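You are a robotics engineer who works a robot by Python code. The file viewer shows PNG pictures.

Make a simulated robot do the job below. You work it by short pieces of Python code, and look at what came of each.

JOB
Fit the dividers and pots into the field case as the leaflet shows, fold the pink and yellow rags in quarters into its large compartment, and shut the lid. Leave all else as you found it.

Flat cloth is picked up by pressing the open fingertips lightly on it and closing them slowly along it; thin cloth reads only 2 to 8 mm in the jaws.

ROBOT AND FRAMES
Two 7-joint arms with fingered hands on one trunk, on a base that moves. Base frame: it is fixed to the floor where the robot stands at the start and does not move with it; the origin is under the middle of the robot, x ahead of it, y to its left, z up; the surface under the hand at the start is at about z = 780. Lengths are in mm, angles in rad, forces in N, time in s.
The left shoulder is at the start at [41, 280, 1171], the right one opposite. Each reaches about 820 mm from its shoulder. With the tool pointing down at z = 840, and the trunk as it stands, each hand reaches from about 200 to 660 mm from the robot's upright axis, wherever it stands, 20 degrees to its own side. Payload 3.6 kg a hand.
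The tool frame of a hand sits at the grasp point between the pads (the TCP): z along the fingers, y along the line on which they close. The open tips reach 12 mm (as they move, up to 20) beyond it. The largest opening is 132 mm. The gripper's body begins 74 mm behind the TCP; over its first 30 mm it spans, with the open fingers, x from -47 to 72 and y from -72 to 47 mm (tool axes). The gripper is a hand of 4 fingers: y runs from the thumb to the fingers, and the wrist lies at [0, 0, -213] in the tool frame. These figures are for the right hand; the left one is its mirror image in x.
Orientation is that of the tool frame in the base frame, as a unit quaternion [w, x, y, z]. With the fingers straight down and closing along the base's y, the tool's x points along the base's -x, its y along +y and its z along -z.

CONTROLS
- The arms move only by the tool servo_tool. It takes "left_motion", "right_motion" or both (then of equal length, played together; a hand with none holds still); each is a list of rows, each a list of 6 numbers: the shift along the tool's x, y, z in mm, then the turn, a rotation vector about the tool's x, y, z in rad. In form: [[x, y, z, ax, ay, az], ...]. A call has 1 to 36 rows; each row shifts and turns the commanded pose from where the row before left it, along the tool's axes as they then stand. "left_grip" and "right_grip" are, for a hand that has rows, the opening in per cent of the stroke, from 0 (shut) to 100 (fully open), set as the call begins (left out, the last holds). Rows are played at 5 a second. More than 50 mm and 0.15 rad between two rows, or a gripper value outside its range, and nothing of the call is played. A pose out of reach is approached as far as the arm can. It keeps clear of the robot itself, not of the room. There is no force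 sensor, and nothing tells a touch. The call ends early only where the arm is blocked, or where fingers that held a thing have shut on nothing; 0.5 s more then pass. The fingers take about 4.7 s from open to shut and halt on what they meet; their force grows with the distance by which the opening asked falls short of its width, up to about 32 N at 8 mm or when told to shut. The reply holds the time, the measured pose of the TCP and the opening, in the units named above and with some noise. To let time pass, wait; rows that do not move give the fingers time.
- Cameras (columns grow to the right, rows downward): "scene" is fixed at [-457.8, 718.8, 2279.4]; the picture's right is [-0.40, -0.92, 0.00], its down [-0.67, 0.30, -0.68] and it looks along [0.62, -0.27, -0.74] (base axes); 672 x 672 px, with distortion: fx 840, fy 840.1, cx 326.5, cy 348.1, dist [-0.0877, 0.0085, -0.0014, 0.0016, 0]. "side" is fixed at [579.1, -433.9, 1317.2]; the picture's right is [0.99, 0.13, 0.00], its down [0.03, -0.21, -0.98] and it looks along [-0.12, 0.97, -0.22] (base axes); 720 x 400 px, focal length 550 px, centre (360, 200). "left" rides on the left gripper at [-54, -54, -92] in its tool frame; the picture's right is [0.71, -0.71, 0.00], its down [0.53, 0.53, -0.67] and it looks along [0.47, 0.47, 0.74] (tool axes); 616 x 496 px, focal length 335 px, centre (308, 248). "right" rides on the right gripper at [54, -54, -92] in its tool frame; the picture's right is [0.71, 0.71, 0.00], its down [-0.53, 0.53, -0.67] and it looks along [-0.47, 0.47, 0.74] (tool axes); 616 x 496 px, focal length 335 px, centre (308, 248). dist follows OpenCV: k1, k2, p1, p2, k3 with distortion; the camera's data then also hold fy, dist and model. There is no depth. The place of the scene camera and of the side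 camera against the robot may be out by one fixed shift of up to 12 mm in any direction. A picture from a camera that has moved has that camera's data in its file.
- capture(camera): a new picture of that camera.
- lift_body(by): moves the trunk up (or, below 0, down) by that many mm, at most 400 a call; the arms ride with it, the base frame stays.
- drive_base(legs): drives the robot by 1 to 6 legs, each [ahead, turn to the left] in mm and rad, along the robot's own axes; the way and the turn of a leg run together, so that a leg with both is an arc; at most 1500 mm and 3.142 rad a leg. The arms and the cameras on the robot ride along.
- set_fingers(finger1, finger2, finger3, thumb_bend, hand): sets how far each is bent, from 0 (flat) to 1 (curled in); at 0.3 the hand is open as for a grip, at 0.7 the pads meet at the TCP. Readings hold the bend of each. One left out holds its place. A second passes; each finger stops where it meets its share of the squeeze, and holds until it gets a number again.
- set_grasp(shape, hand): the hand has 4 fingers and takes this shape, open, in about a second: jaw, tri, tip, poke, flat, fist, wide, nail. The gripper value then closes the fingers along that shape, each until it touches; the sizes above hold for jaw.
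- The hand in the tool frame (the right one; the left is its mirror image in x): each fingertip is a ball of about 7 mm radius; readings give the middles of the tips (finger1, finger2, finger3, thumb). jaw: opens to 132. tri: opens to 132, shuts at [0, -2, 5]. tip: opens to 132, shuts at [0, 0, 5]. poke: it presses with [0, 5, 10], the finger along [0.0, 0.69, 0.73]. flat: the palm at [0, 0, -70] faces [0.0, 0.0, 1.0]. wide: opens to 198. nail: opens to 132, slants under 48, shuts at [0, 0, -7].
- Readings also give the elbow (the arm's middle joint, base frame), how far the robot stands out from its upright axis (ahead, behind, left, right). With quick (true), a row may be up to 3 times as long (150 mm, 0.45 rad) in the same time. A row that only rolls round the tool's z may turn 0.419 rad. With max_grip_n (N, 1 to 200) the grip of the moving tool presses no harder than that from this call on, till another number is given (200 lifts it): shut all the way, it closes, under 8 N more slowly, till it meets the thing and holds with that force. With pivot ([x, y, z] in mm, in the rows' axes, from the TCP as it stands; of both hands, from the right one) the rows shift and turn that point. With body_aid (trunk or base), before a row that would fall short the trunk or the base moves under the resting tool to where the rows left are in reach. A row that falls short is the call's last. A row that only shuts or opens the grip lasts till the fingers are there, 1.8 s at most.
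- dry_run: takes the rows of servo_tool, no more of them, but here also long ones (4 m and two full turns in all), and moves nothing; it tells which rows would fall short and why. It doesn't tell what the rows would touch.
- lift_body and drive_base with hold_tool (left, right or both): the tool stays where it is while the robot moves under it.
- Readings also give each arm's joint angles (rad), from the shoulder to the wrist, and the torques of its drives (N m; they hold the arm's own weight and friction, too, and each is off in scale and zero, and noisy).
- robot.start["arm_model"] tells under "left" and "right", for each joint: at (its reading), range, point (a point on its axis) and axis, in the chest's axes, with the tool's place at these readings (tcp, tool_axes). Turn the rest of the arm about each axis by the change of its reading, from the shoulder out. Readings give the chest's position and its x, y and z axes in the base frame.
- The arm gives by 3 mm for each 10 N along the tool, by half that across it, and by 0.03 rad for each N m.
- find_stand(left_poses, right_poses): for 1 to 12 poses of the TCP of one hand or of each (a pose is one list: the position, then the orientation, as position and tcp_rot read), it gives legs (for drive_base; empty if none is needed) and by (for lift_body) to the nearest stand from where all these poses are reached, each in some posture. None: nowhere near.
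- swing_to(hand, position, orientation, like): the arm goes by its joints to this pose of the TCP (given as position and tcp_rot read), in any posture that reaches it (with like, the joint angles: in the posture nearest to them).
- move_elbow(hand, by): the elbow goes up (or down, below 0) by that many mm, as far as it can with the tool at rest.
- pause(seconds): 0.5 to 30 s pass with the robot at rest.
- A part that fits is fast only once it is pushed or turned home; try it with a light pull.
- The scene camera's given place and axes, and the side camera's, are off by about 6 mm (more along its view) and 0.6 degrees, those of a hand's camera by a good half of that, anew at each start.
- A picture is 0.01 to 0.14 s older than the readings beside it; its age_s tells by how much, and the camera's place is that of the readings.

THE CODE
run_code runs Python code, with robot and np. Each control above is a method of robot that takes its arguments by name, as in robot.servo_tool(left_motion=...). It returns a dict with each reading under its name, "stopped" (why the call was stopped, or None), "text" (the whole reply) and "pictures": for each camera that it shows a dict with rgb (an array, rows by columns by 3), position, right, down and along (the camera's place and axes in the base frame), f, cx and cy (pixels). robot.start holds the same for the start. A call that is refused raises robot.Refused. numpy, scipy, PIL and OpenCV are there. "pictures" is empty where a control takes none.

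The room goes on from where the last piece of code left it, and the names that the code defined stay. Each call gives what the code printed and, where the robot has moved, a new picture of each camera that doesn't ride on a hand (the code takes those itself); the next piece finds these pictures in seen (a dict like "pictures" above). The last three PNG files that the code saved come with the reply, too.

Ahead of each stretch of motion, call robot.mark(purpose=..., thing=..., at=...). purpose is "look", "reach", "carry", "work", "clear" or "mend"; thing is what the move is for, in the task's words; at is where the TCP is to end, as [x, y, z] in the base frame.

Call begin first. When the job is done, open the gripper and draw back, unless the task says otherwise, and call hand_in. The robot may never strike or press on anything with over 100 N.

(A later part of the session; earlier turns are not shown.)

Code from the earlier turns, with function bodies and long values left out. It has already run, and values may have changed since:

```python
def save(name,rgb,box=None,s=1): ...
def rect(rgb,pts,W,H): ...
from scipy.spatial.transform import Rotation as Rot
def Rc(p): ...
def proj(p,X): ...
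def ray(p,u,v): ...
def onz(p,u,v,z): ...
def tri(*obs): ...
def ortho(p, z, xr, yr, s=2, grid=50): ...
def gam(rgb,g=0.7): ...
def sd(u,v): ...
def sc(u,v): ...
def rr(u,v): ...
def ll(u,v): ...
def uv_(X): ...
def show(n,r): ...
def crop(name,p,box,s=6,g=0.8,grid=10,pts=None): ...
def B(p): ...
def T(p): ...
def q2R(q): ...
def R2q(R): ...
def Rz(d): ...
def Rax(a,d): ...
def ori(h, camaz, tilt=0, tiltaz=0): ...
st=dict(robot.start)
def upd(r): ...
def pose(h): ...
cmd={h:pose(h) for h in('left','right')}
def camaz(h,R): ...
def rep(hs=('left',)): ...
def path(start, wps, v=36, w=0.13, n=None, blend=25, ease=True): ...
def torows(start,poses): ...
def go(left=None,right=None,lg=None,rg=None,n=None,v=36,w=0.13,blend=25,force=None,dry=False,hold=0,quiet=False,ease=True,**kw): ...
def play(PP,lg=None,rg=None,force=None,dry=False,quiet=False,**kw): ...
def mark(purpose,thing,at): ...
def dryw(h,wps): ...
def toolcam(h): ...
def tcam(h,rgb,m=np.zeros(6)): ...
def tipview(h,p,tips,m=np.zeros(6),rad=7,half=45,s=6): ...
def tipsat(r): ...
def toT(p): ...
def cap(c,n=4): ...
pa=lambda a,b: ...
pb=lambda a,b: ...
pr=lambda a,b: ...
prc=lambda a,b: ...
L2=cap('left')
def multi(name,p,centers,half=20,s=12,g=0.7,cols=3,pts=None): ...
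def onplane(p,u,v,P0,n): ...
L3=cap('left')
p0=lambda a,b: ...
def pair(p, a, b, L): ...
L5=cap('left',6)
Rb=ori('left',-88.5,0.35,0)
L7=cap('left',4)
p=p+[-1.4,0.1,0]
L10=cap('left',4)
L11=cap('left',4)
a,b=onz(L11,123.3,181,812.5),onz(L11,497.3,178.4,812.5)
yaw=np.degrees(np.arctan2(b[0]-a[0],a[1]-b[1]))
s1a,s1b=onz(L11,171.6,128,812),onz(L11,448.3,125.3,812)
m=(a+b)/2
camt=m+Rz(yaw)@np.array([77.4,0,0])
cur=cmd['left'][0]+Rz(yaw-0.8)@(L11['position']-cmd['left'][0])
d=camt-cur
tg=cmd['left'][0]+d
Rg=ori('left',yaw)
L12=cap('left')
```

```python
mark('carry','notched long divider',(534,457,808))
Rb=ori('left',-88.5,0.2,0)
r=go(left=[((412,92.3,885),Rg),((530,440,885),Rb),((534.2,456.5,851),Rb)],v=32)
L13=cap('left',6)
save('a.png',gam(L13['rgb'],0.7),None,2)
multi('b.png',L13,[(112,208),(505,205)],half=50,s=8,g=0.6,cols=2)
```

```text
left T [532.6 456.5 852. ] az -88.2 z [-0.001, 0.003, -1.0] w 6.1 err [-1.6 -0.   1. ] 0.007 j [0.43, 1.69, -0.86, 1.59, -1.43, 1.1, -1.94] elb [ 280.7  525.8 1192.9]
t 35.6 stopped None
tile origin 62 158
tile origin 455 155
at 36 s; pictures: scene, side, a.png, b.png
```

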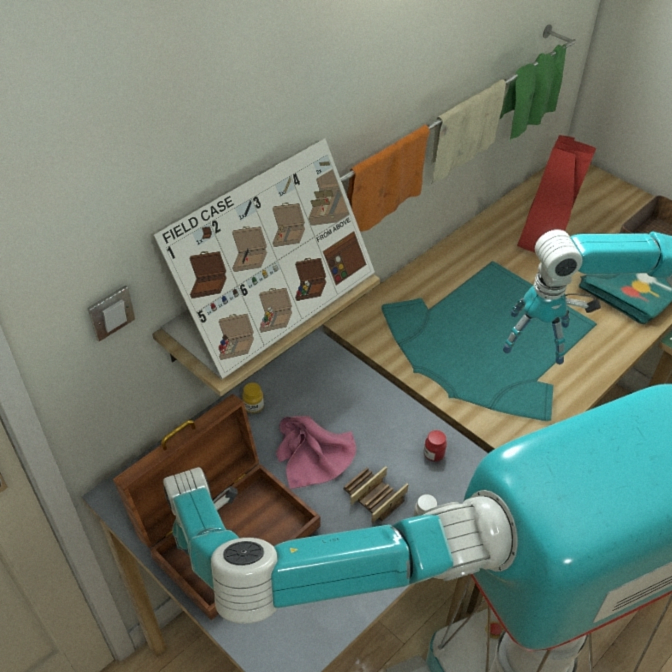

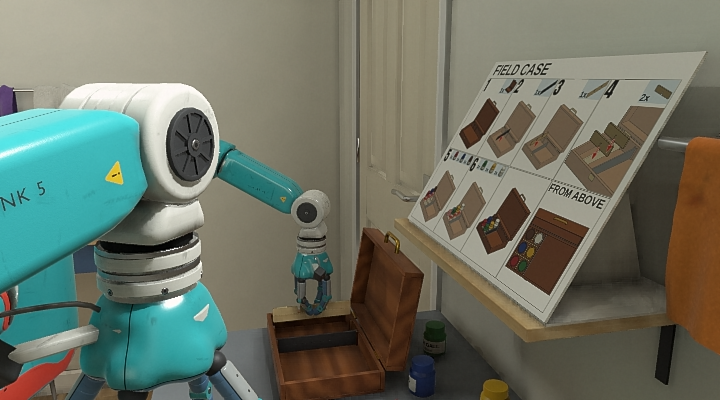

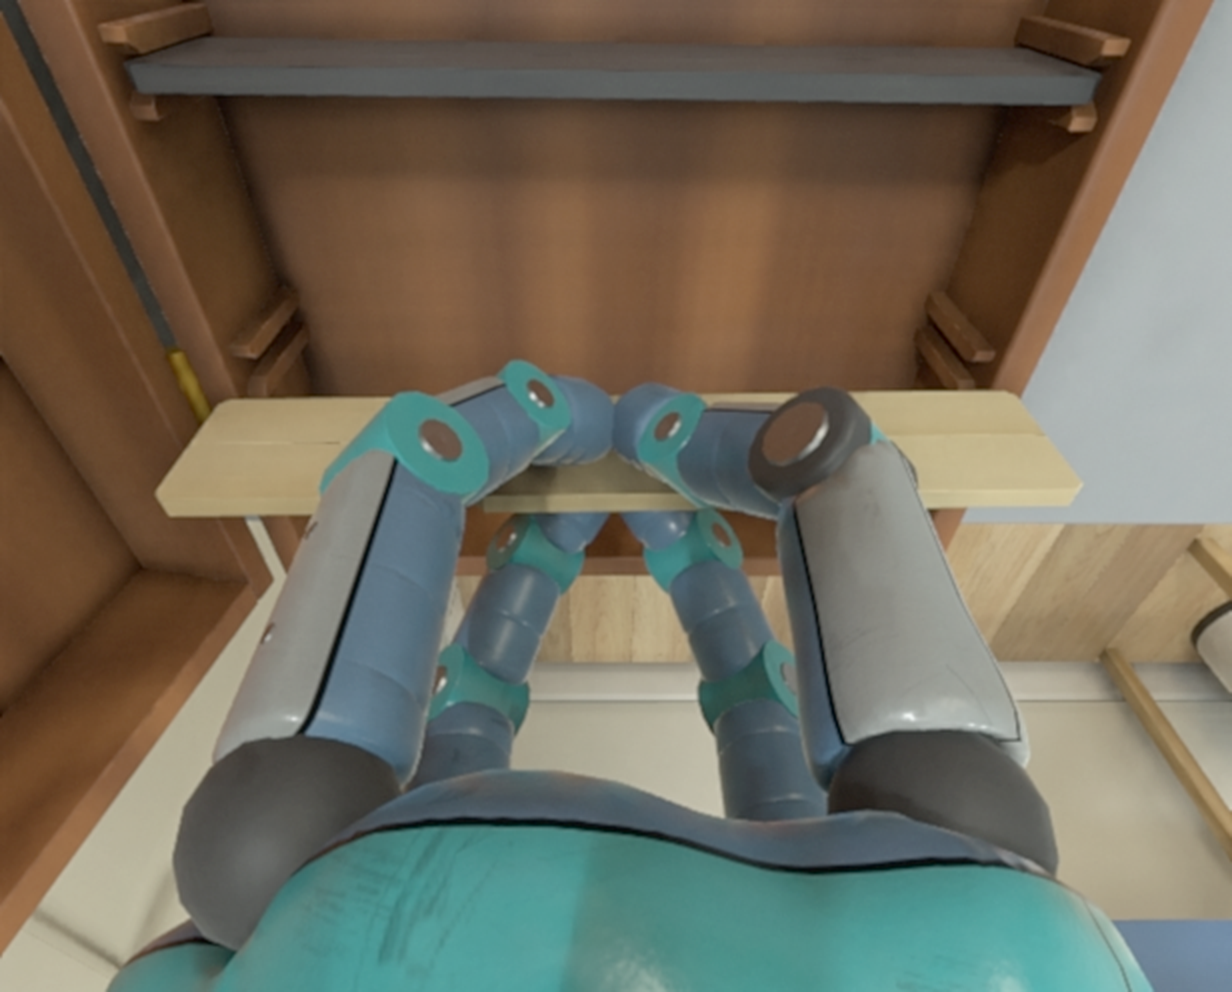

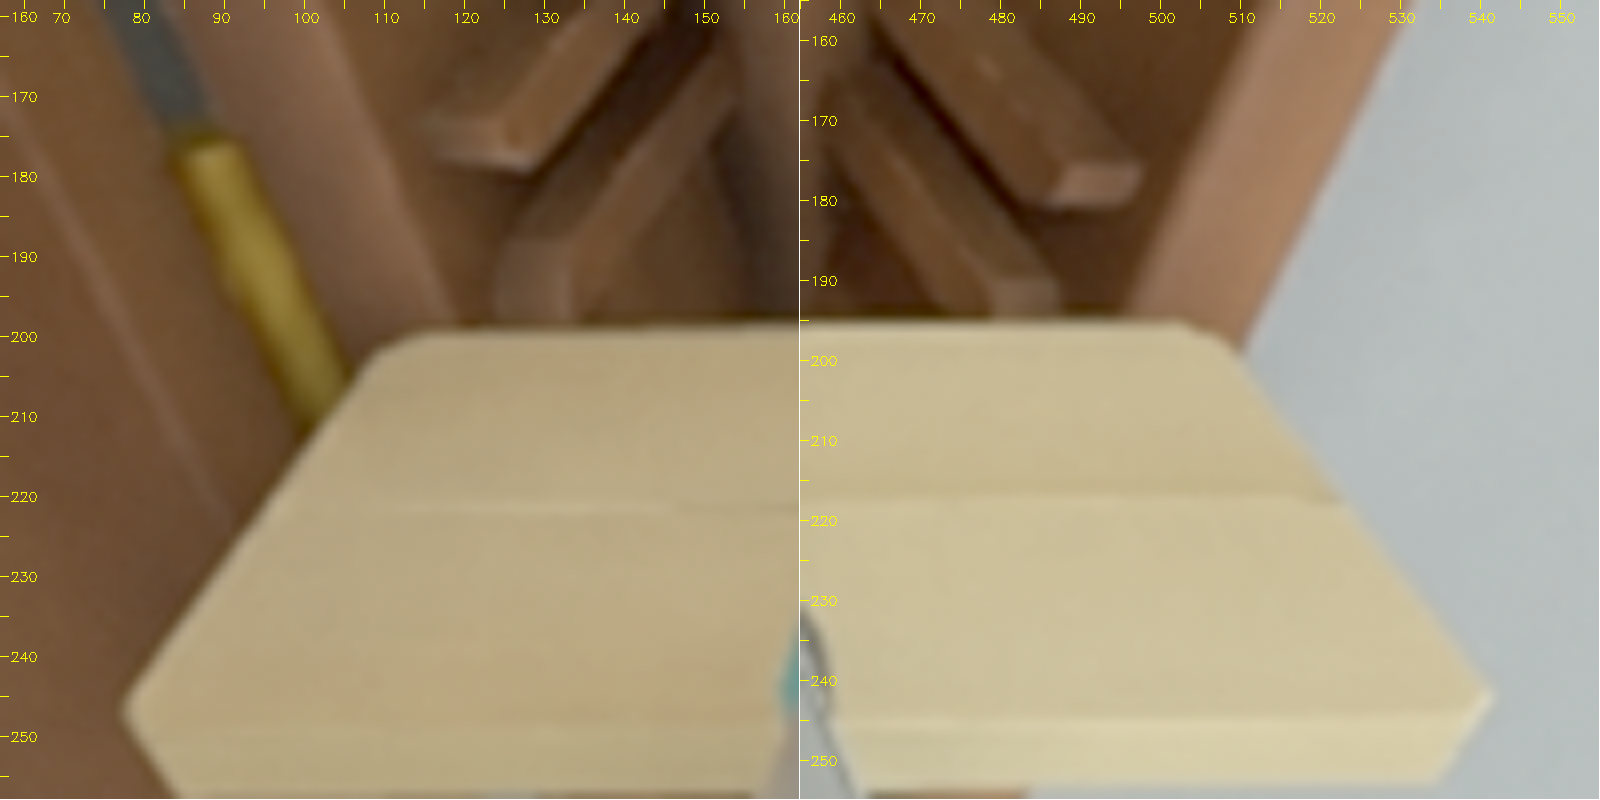

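```python
from scipy.optimize import least_squares
def fitpose(p,model,obs,P0,R0_,sp=(50,50,50),sr=(0.03,0.03,0.03),spx=0.4):
    model=np.array(model,float);obs=np.array(obs,float)
    def f(x):
        X=P0+x[:3]+model@(Rot.from_rotvec(x[3:]).as_matrix()@R0_).T
        return np.r_[((proj(p,X)-obs)/spx).ravel(),x[:3]/np.array(sp),x[3:]/np.array(sr)]
    s=least_squares(f,np.zeros(6)); x=s.x
    C=np.linalg.inv(s.jac.T@s.jac)
    print('res',np.round(s.fun[:-6]*spx,1),'sd',np.round(np.sqrt(np.diag(C))[:3],2).tolist(),np.round(np.degrees(np.sqrt(np.diag(C))[3:]),2).tolist())
    return np.asarray(P0)+x[:3],Rot.from_rotvec(x[3:]).as_matrix()@R0_
def eul(R): return np.round(Rot.from_matrix(R).as_euler('xyz',degrees=True),2).tolist()
# long divider model: origin bottom middle, length along u
mdl=[[80.5,-2,28.2],[-80.5,-2,28.2],[80.5,-2,1.8],[-80.5,-2,1.8]]
Pb,Rb_=fitpose(L5,mdl,[(76.7,246),(541.5,246),(109.3,202),(508.9,202.4)],np.array([535,400,826.]),np.eye(3)); print('black',Pb,eul(Rb_))
Pd,Rd=fitpose(L13,mdl,[(77.6,246.8),(541.7,242),(108.8,202),(508.8,198.3)],np.array([535,457,828.]),np.eye(3)); print('long',Pd,eul(Rd))
def grooveline(p,f,b,W=163.5):
    lo,hi=800,830
    for i in range(30):
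        z=(lo+hi)/2
        if np.linalg.norm(onz(p,*f,z)-onz(p,*b,z))>W: lo=z
        else: hi=z
    F,Bk=onz(p,*f,z),onz(p,*b,z)
    return (F+Bk)/2,np.degrees(np.arctan2(Bk[1]-F[1],Bk[0]-F[0]))
print(grooveline(L5,(500.5,181.7),(117.3,185.2)),grooveline(L13,(496.3,180.9),(116.7,178)),grooveline(L7,(554.5,243.5),(69,241.7)))
print(fitpose(L7,mdl[:2]+[[0,-2,0]],[(75.5,245),(541.8,247),(308,200.2)],np.array([535,400,787.]),np.eye(3),sr=(0.01,0.03,0.03))[0])
print(grooveline(L13,(1128/2,56/2),(104/2,42/2)))
```

```text
res [-0.2  0.1  0.4  0.2  0.3 -0.1 -0.5 -0.3] sd [0.34, 0.14, 0.1] [0.35, 0.39, 0.32]
black [535.2 401.4 826.7] [-0.82, 0.29, 0.86]
res [-0.3  0.2  0.4  0.2  0.4 -0.2 -0.5 -0.2] sd [0.34, 0.14, 0.1] [0.36, 0.39, 0.32]
long [532.6 457.3 828.8] [-1.47, -0.72, 1.87]
(array([535.3, 397.9, 816.8]), np.float64(1.340354720591403)) (array([533.8, 454. , 817.1]), np.float64(1.2330503824190044)) (array([535.4, 397.3, 816.3]), np.float64(1.4458550952132576))
res [-0.   0.  -0.   0.   0.  -0.1] sd [0.16, 0.18, 0.12] [0.36, 0.24, 0.21]
[536.4 402.1 786.7]
(array([534.6, 397.9, 816.7]), np.float64(1.0747379252681697))
at 36 s; pictures: none, as the robot has not moved
```

```python
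def corrected(h,Pobj,Robj,Pt,Rt):
    dR=Rt@Robj.T
    return Pt+dR@(cmd[h][0]-Pobj),dR@cmd[h][1]
Rt=Rot.from_euler('xyz',[-0.7,0,1.25],degrees=True).as_matrix()
p1,Rb=corrected('left',Pd,Rd,np.array([533.6,458.3,826.]),Rt); print(p1,cmd['left'][0])
r=go(left=[(p1,Rb)],n=2)
r=go(left=[(p1+[0,0,-16],Rb)],v=6,blend=0)
L14=cap('left',4)
multi('b.png',L14,[(100,215),(515,215)],half=50,s=8,g=0.6,cols=2)
```

```text
[535.4 457.2 848.1] [534.2 456.5 851. ]
left T [535.4 457.1 849.9] az -89.1 z [-0.008, 0.01, -1.0] w 6.1 err [ 0.  -0.   1.8] 0.004 j [0.44, 1.67, -0.86, 1.57, -1.45, 1.12, -1.96] elb [ 283.5  524.6 1188.8]
t 36.3 stopped None
left T [533.8 457.2 834.5] az -89.1 z [-0.004, 0.009, -1.0] w 5.9 err [-1.7  0.1  2.4] 0.007 j [0.43, 1.64, -0.87, 1.56, -1.47, 1.09, -1.96] elb [ 285.5  523.9 1180.1]
t 37.5 stopped None
tile origin 50 165
tile origin 465 165
at 38 s; pictures: scene, side, b.png
```

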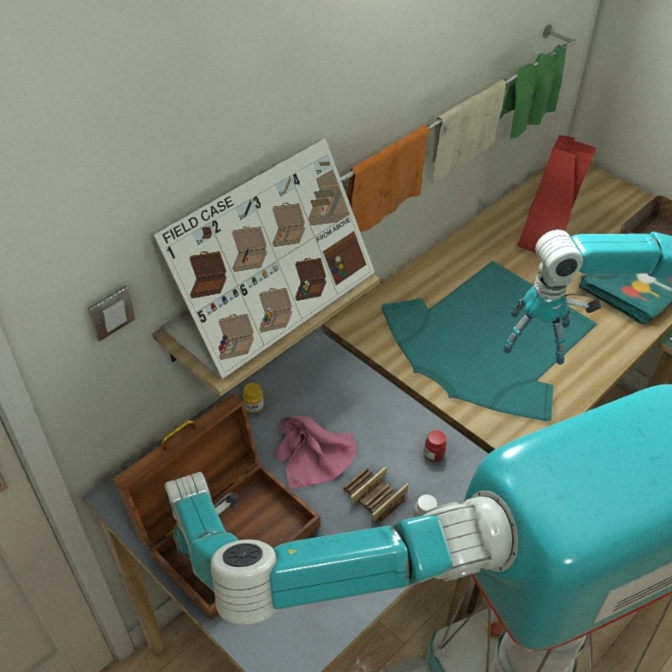

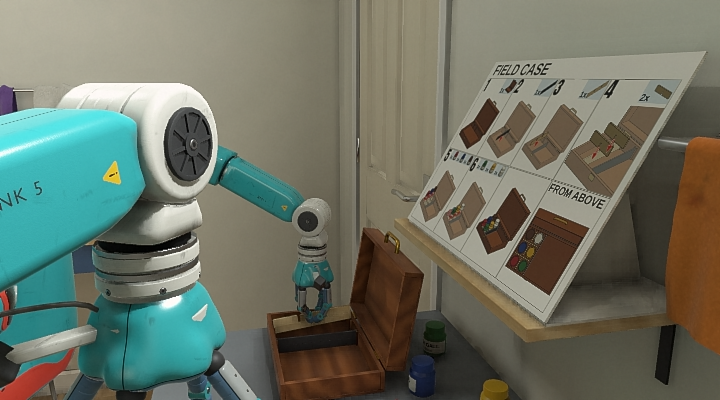

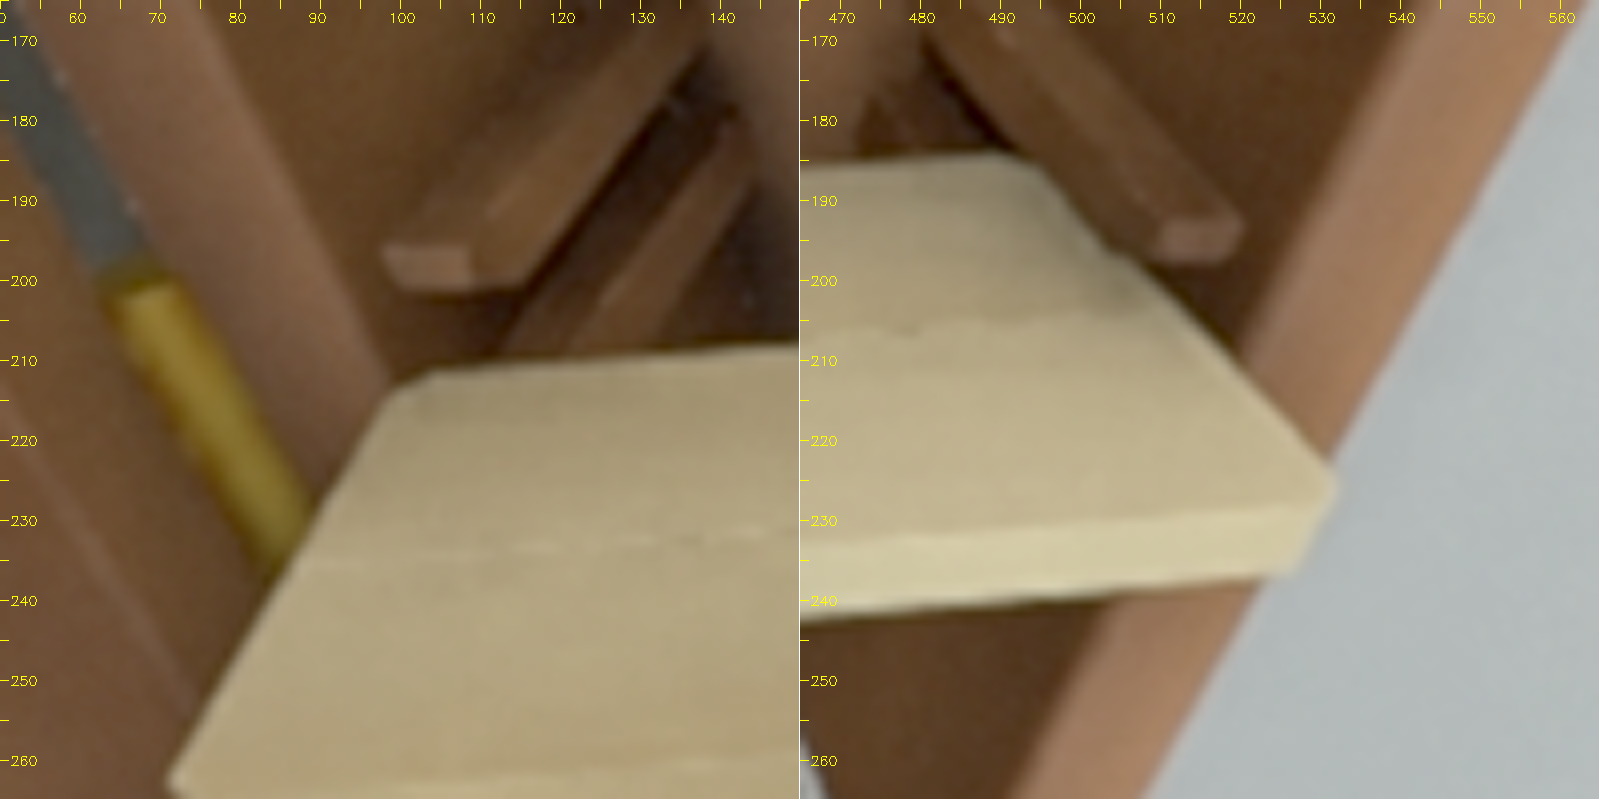

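```python
multi('b.png',L14,[(100,240),(515,215)],half=50,s=8,g=0.6,cols=2)
Pd,Rd=fitpose(L14,mdl,[(70.8,262.3),(532.3,225),(99,213.8),(495.7,186.2)],np.array([535,457,812.]),Rot.from_euler('y',-6,degrees=True).as_matrix(),sr=(0.03,0.2,0.03)); print('long',Pd,eul(Rd))
print(grooveline(L14,(518.7,197.8),(100.3,201.3)))
print([Pd+Rd@np.array(m) for m in mdl])
print('rim',onz(L14,74,165,821.5),onz(L14,98.5,212,821.5),onz(L14,541.5,165,821.5),onz(L14,520,210,821.5))
```

```text
tile origin 50 190
tile origin 465 165
res [ 0.1 -0.2  0.3  0.3 -0.2  0.2 -0.3 -0.2] sd [0.35, 0.14, 0.11] [0.36, 0.4, 0.32]
long [535.6 458.4 810.8] [-0.38, -5.9, 1.56]
(array([534. , 453.8, 816.5]), np.float64(1.3232131176519728))
[array([612.8, 458.7, 847.1]), array([452.7, 454.4, 830.6]), array([615.5, 458.6, 820.8]), array([455.4, 454.3, 804.3])]
rim [615.  437.2 821.5] [614.8 457.2 821.5] [454.2 435.1 821.5] [453.1 454.1 821.5]
at 38 s; pictures: b.png
```

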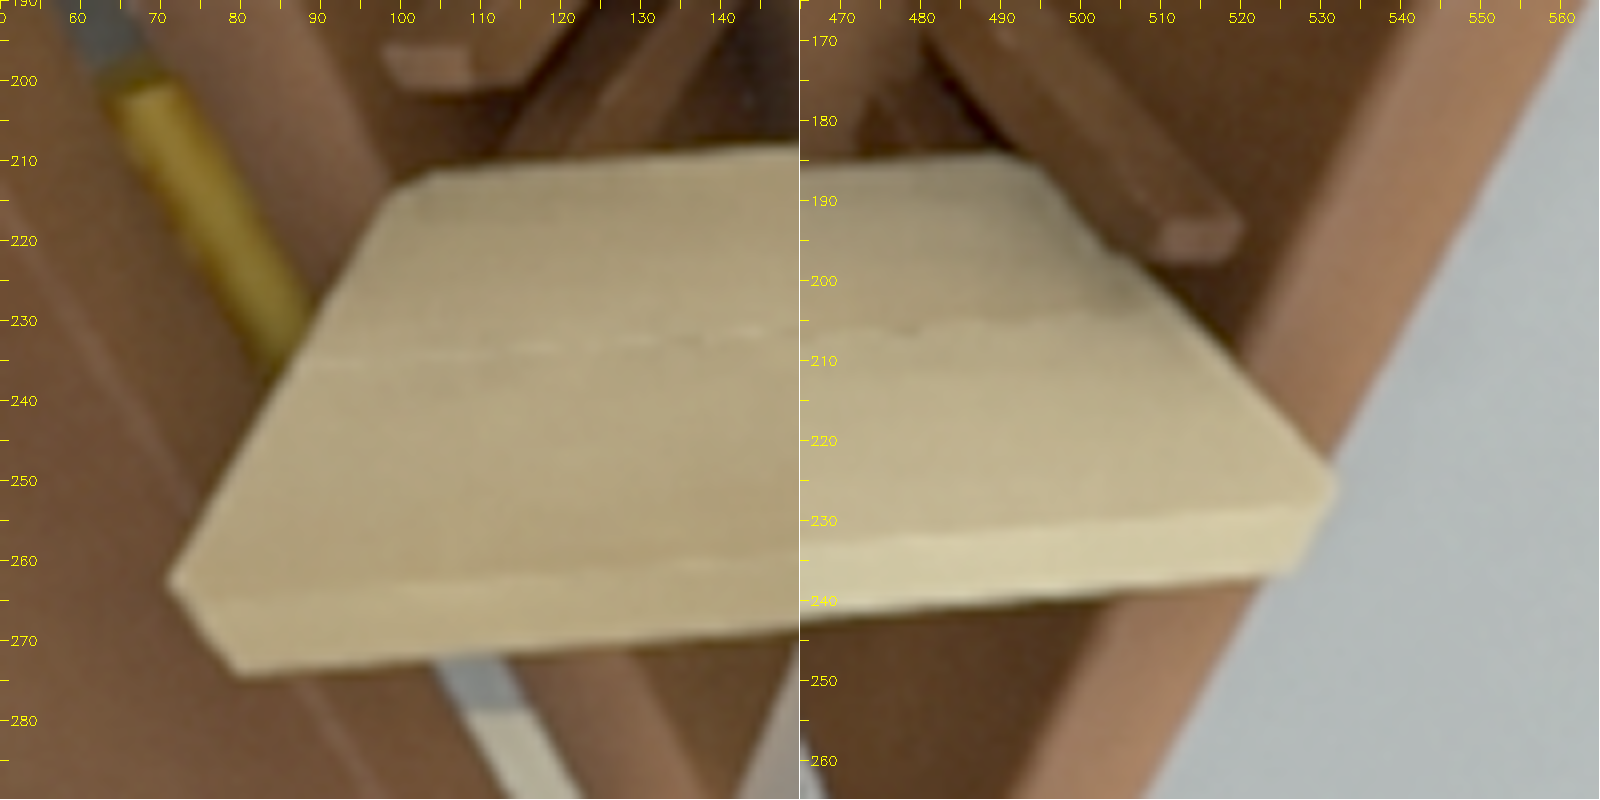

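```python
mark('mend','notched long divider',(534,457,808))
def handpose_from_cam(h,p):
    pos,M=toolcam(h); R=Rc(p).T@M
    U,_,Vt=np.linalg.svd(R); R=U@Vt
    return p['position']-R@pos,R
hp,hR=handpose_from_cam('left',L14); print(hp,pose('left')[0])
def wanted(hp,hR,Pobj,Robj,Pt,Rt):
    dR=Rt@Robj.T; return Pt+dR@(hp-Pobj),dR@hR
Rt=Rot.from_euler('xyz',[-0.4,0,1.3],degrees=True).as_matrix()
p1,Rb=wanted(hp,hR,Pd,Rd,np.array([533.3,458.2,823.5]),Rt); p1=p1+[0.2,0,-1.2]; print(p1)
r=go(left=[(p1,Rb)],n=4)
L15=cap('left',4)
multi('b.png',L15,[(100,235),(515,205)],half=50,s=8,g=0.6,cols=2)
```

```text
[534.4 456.3 834.4] [533.8 457.2 834.5]
[534.8 456.2 846. ]
left T [533.7 456.6 847.5] az -89.7 z [-0.111, 0.004, -0.994] w 5.9 err [-1.   0.4  1.5] 0.007 j [0.5, 1.6, -0.87, 1.47, -1.43, 1.27, -2.02] elb [ 296.9  517.7 1171.9]
t 38.7 stopped None
tile origin 50 185
tile origin 465 155
at 39 s; pictures: scene, side, b.png
```

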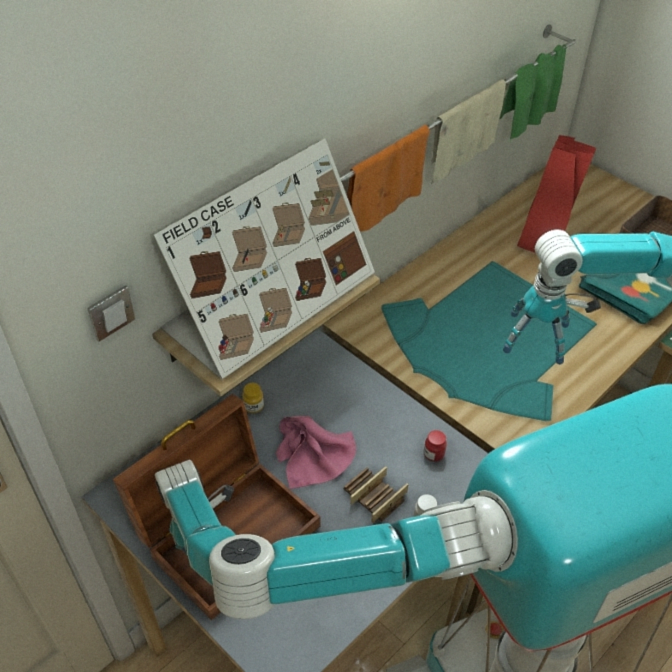

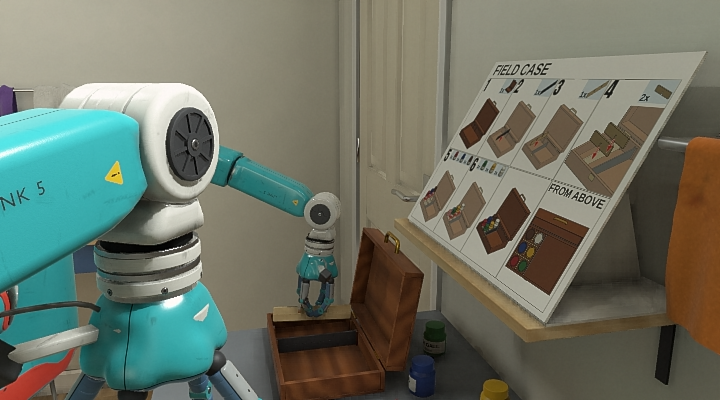

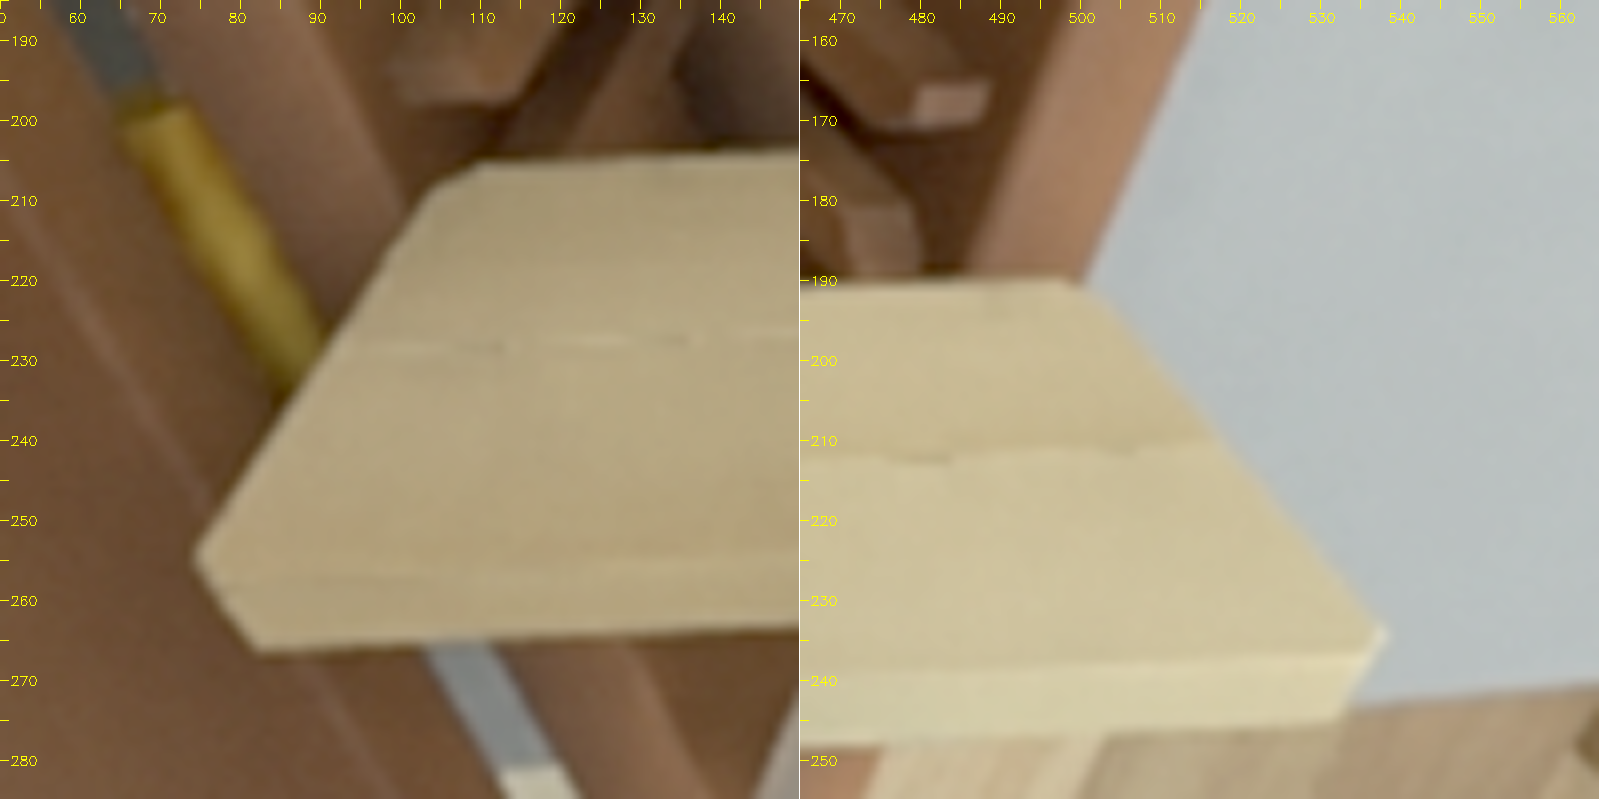

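```python
Pd,Rd=fitpose(L15,mdl,[(74.2,254.3),(538.6,234),(103.7,208.3),(502.5,191.5)],np.array([533,457,823.]),np.eye(3),sr=(0.03,0.2,0.03)); print('long',Pd,eul(Rd))
print(grooveline(L15,(487.3,170.7),(100.5,197.8)))
print([Pd+Rd@np.array(m) for m in mdl])
print('rim',onz(L15,88,185,821.5),onz(L15,100.5,209,821.5),onz(L15,498.5,155,821.5),onz(L15,485.5,189,821.5))
hp,hR=handpose_from_cam('left',L15); print(hp)
```

```text
res [-0.3  0.4 -0.2 -0.3  0.3 -0.4  0.2  0.3] sd [0.35, 0.14, 0.12] [0.35, 0.4, 0.33]
long [532.  457.5 824.8] [-0.92, 3.08, 0.91]
(array([533.4, 454. , 816.8]), np.float64(1.079198326967862))
[array([613.9, 457.3, 848.6]), array([453.2, 454.7, 857.3]), array([612.5, 456.8, 822.3]), array([451.8, 454.3, 830.9])]
rim [614.6 446.7 821.5] [614.4 457.7 821.5] [453.2 442.6 821.5] [452.6 458.8 821.5]
[534.4 455.7 847.9]
at 39 s; pictures: none, as the robot has not moved
```

```python
print(handpose_from_cam('left',L13)[0])
p1,Rb=wanted(hp,hR,Pd,Rd,np.array([533.4,458.3,822.8]),Rt); p1=p1+[0.8,0.2,-1.5]; print(p1)
r=go(left=[(p1,Rb)],n=3)
L16=cap('left',6)
multi('b.png',L16,[(100,225),(515,205)],half=50,s=8,g=0.6,cols=2)
```

```text
[533.4 455.5 852. ]
[535.3 456.5 844.5]
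left T [534.8 456.7 845.4] az -89.2 z [-0.062, 0.01, -0.998] w 5.9 err [-0.6  0.3  0.9] 0.005 j [0.47, 1.63, -0.87, 1.52, -1.45, 1.2, -1.98] elb [ 290.6  521.  1178. ]
t 39.6 stopped None
tile origin 50 175
tile origin 465 155
at 40 s; pictures: scene, side, b.png
```

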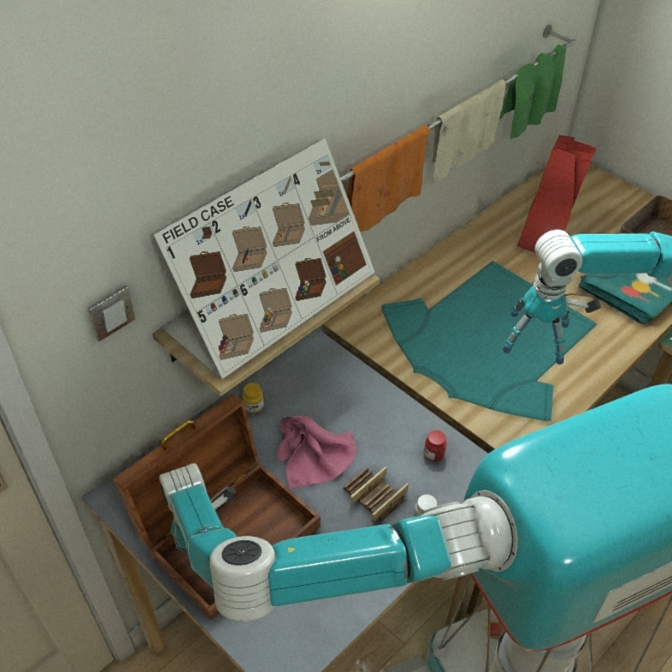

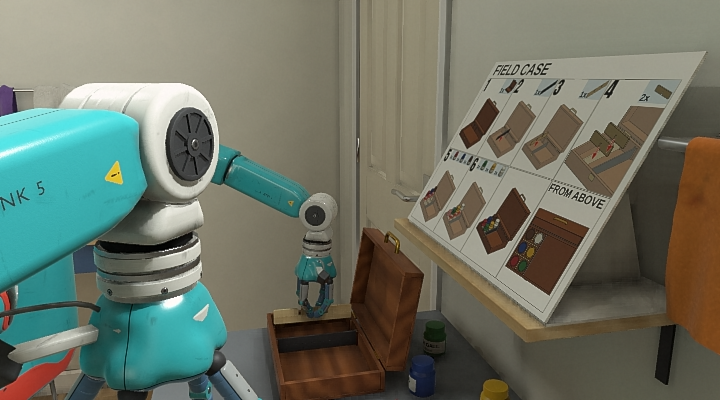

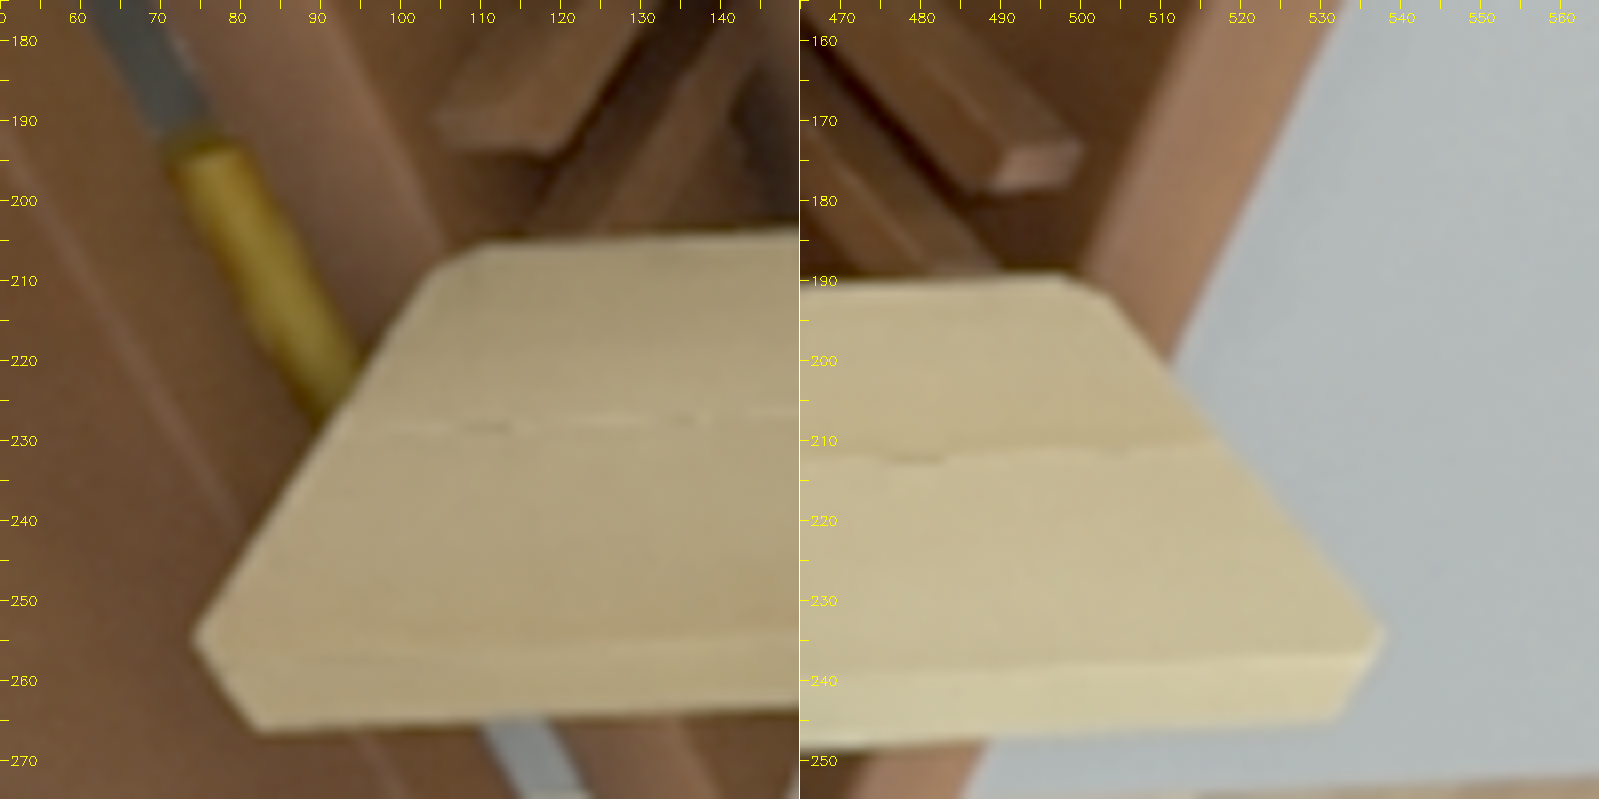

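```python
mark('work','notched long divider',(535,457,808))
Pd,Rd=fitpose(L16,mdl,[(74.2,254.3),(538.3,234),(103.7,208.3),(502.8,191.5)],np.array([533,457,823.]),np.eye(3),sr=(0.03,0.2,0.03)); print('long',Pd,eul(Rd))
print(grooveline(L16,(498.7,178.3),(106,194)))
r=go(left=[(p1+[0,0,-13],Rb)],v=5,blend=0)
L17=cap('left',4)
multi('b.png',L17,[(100,225),(515,205)],half=50,s=8,g=0.6,cols=2)
```

```text
res [-0.3  0.3 -0.  -0.2  0.4 -0.4 -0.   0.2] sd [0.35, 0.14, 0.11] [0.36, 0.4, 0.33]
long [534.4 457.8 822.3] [-0.67, 0.46, 1.52]
(array([534.2, 454. , 816.8]), np.float64(1.260430742412732))
left T [534.4 456.4 832.8] az -89.3 z [-0.061, 0.012, -0.998] w 5.9 err [-0.9 -0.   1.3] 0.003 j [0.46, 1.6, -0.88, 1.5, -1.46, 1.18, -1.98] elb [ 293.4  519.9 1170.1]
t 40.7 stopped None
tile origin 50 175
tile origin 465 155
at 41 s; pictures: scene, side, b.png
```

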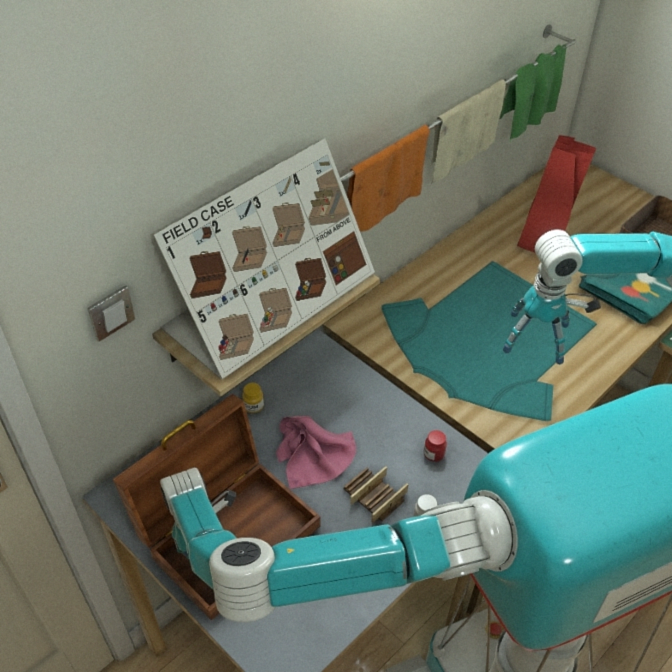

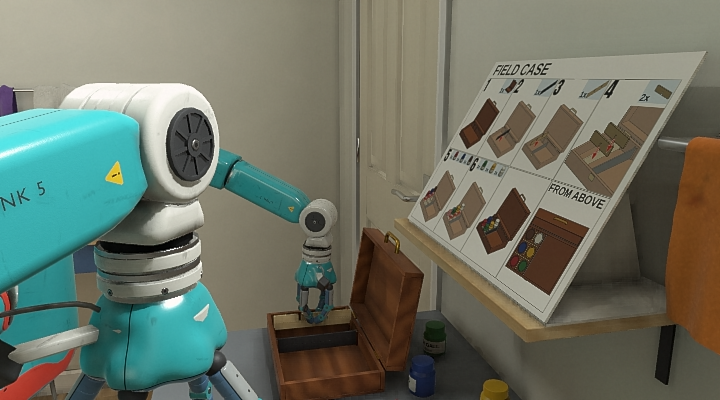

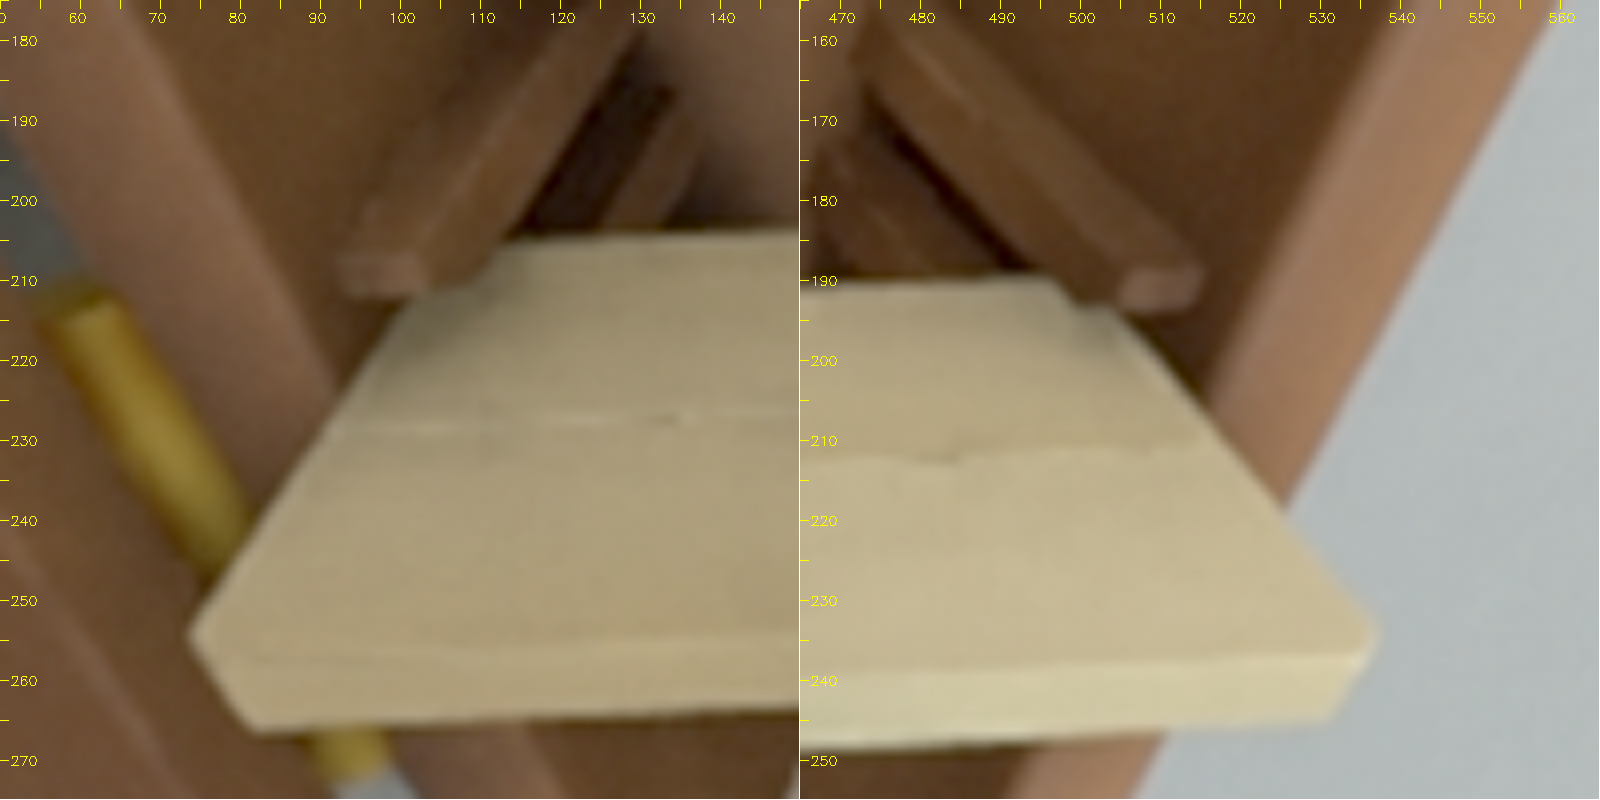

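```python
r=go(left=[(p1+[0,0,-38.5],Rb)],v=6,blend=0)
L18=cap('left',4)
multi('b.png',L18,[(95,235),(520,215)],half=55,s=7,g=0.6,cols=2)
```

```text
left T [534.6 456.6 810. ] az -89.3 z [-0.059, 0.011, -0.998] w 5.9 err [-0.7  0.1  4. ] 0.002 j [0.45, 1.56, -0.89, 1.46, -1.49, 1.15, -1.99] elb [ 296.8  517.7 1154.9]
t 42.4 stopped None
tile origin 40 180
tile origin 465 160
at 42 s; pictures: scene, side, b.png
```

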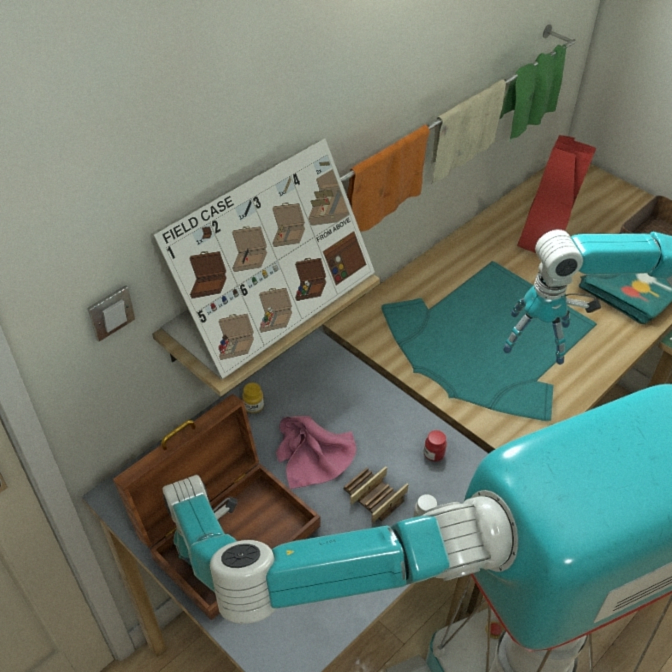

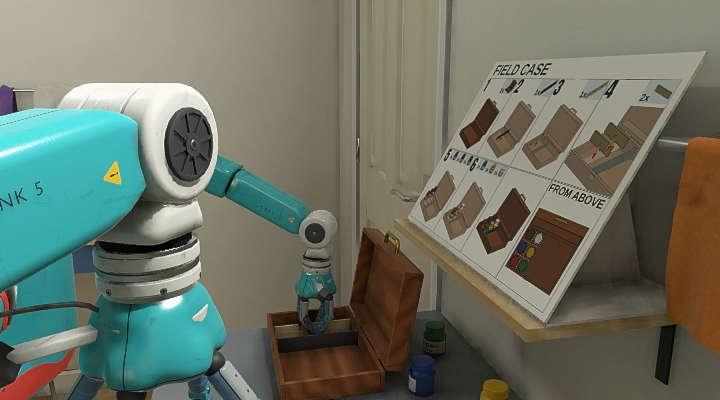

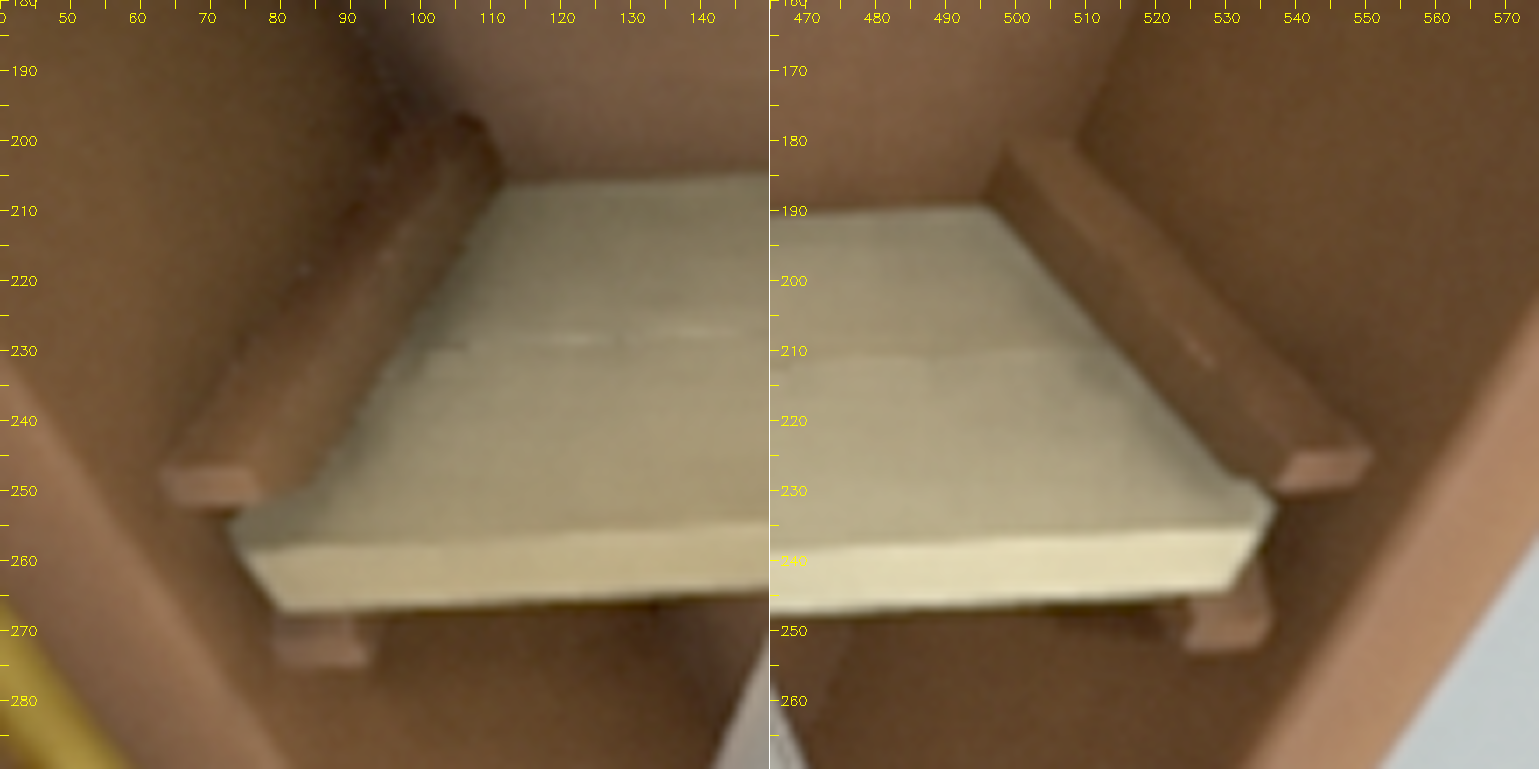

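```python
mark('clear','notched long divider',(534,457,885))
r=go(left=[(cmd['left'][0]+[0,0,2.5],Rb)],n=2,lg=16,hold=1,quiet=True)
Rs=ori('left',-88.8)
r=go(left=[((534,457,885),Rs)],v=30)
L19=cap('left',6)
mark('reach','short divider',(440,116,811))
r=go(left=[((450,140,890),Rs),((440,90,865),Rs)],v=40,lg=32)
L20=cap('left',6)
save('a.png',gam(L19['rgb'],0.7),None,2);save('b.png',gam(L20['rgb'],0.8),None,2)
```

```text
left T [533.3 457.  886.4] az -88.7 z [-0.006, 0.001, -1.0] w 22.8 err [-0.7 -0.   1.4] 0.007 j [0.45, 1.75, -0.82, 1.61, -1.38, 1.16, -1.97] elb [ 275.7  526.5 1210.9]
t 44.8 stopped None
left T [439.5  89.8 866.4] az -88.5 z [-0.002, -0.003, -1.0] w 42.2 err [-0.5 -0.2  1.4] 0.006 j [0.91, 0.99, -1.0, 2.08, -1.87, 1.61, -0.78] elb [ 404.7  378.6 1078.8]
t 47.3 stopped None
at 47 s; pictures: scene, side, a.png, b.png
```

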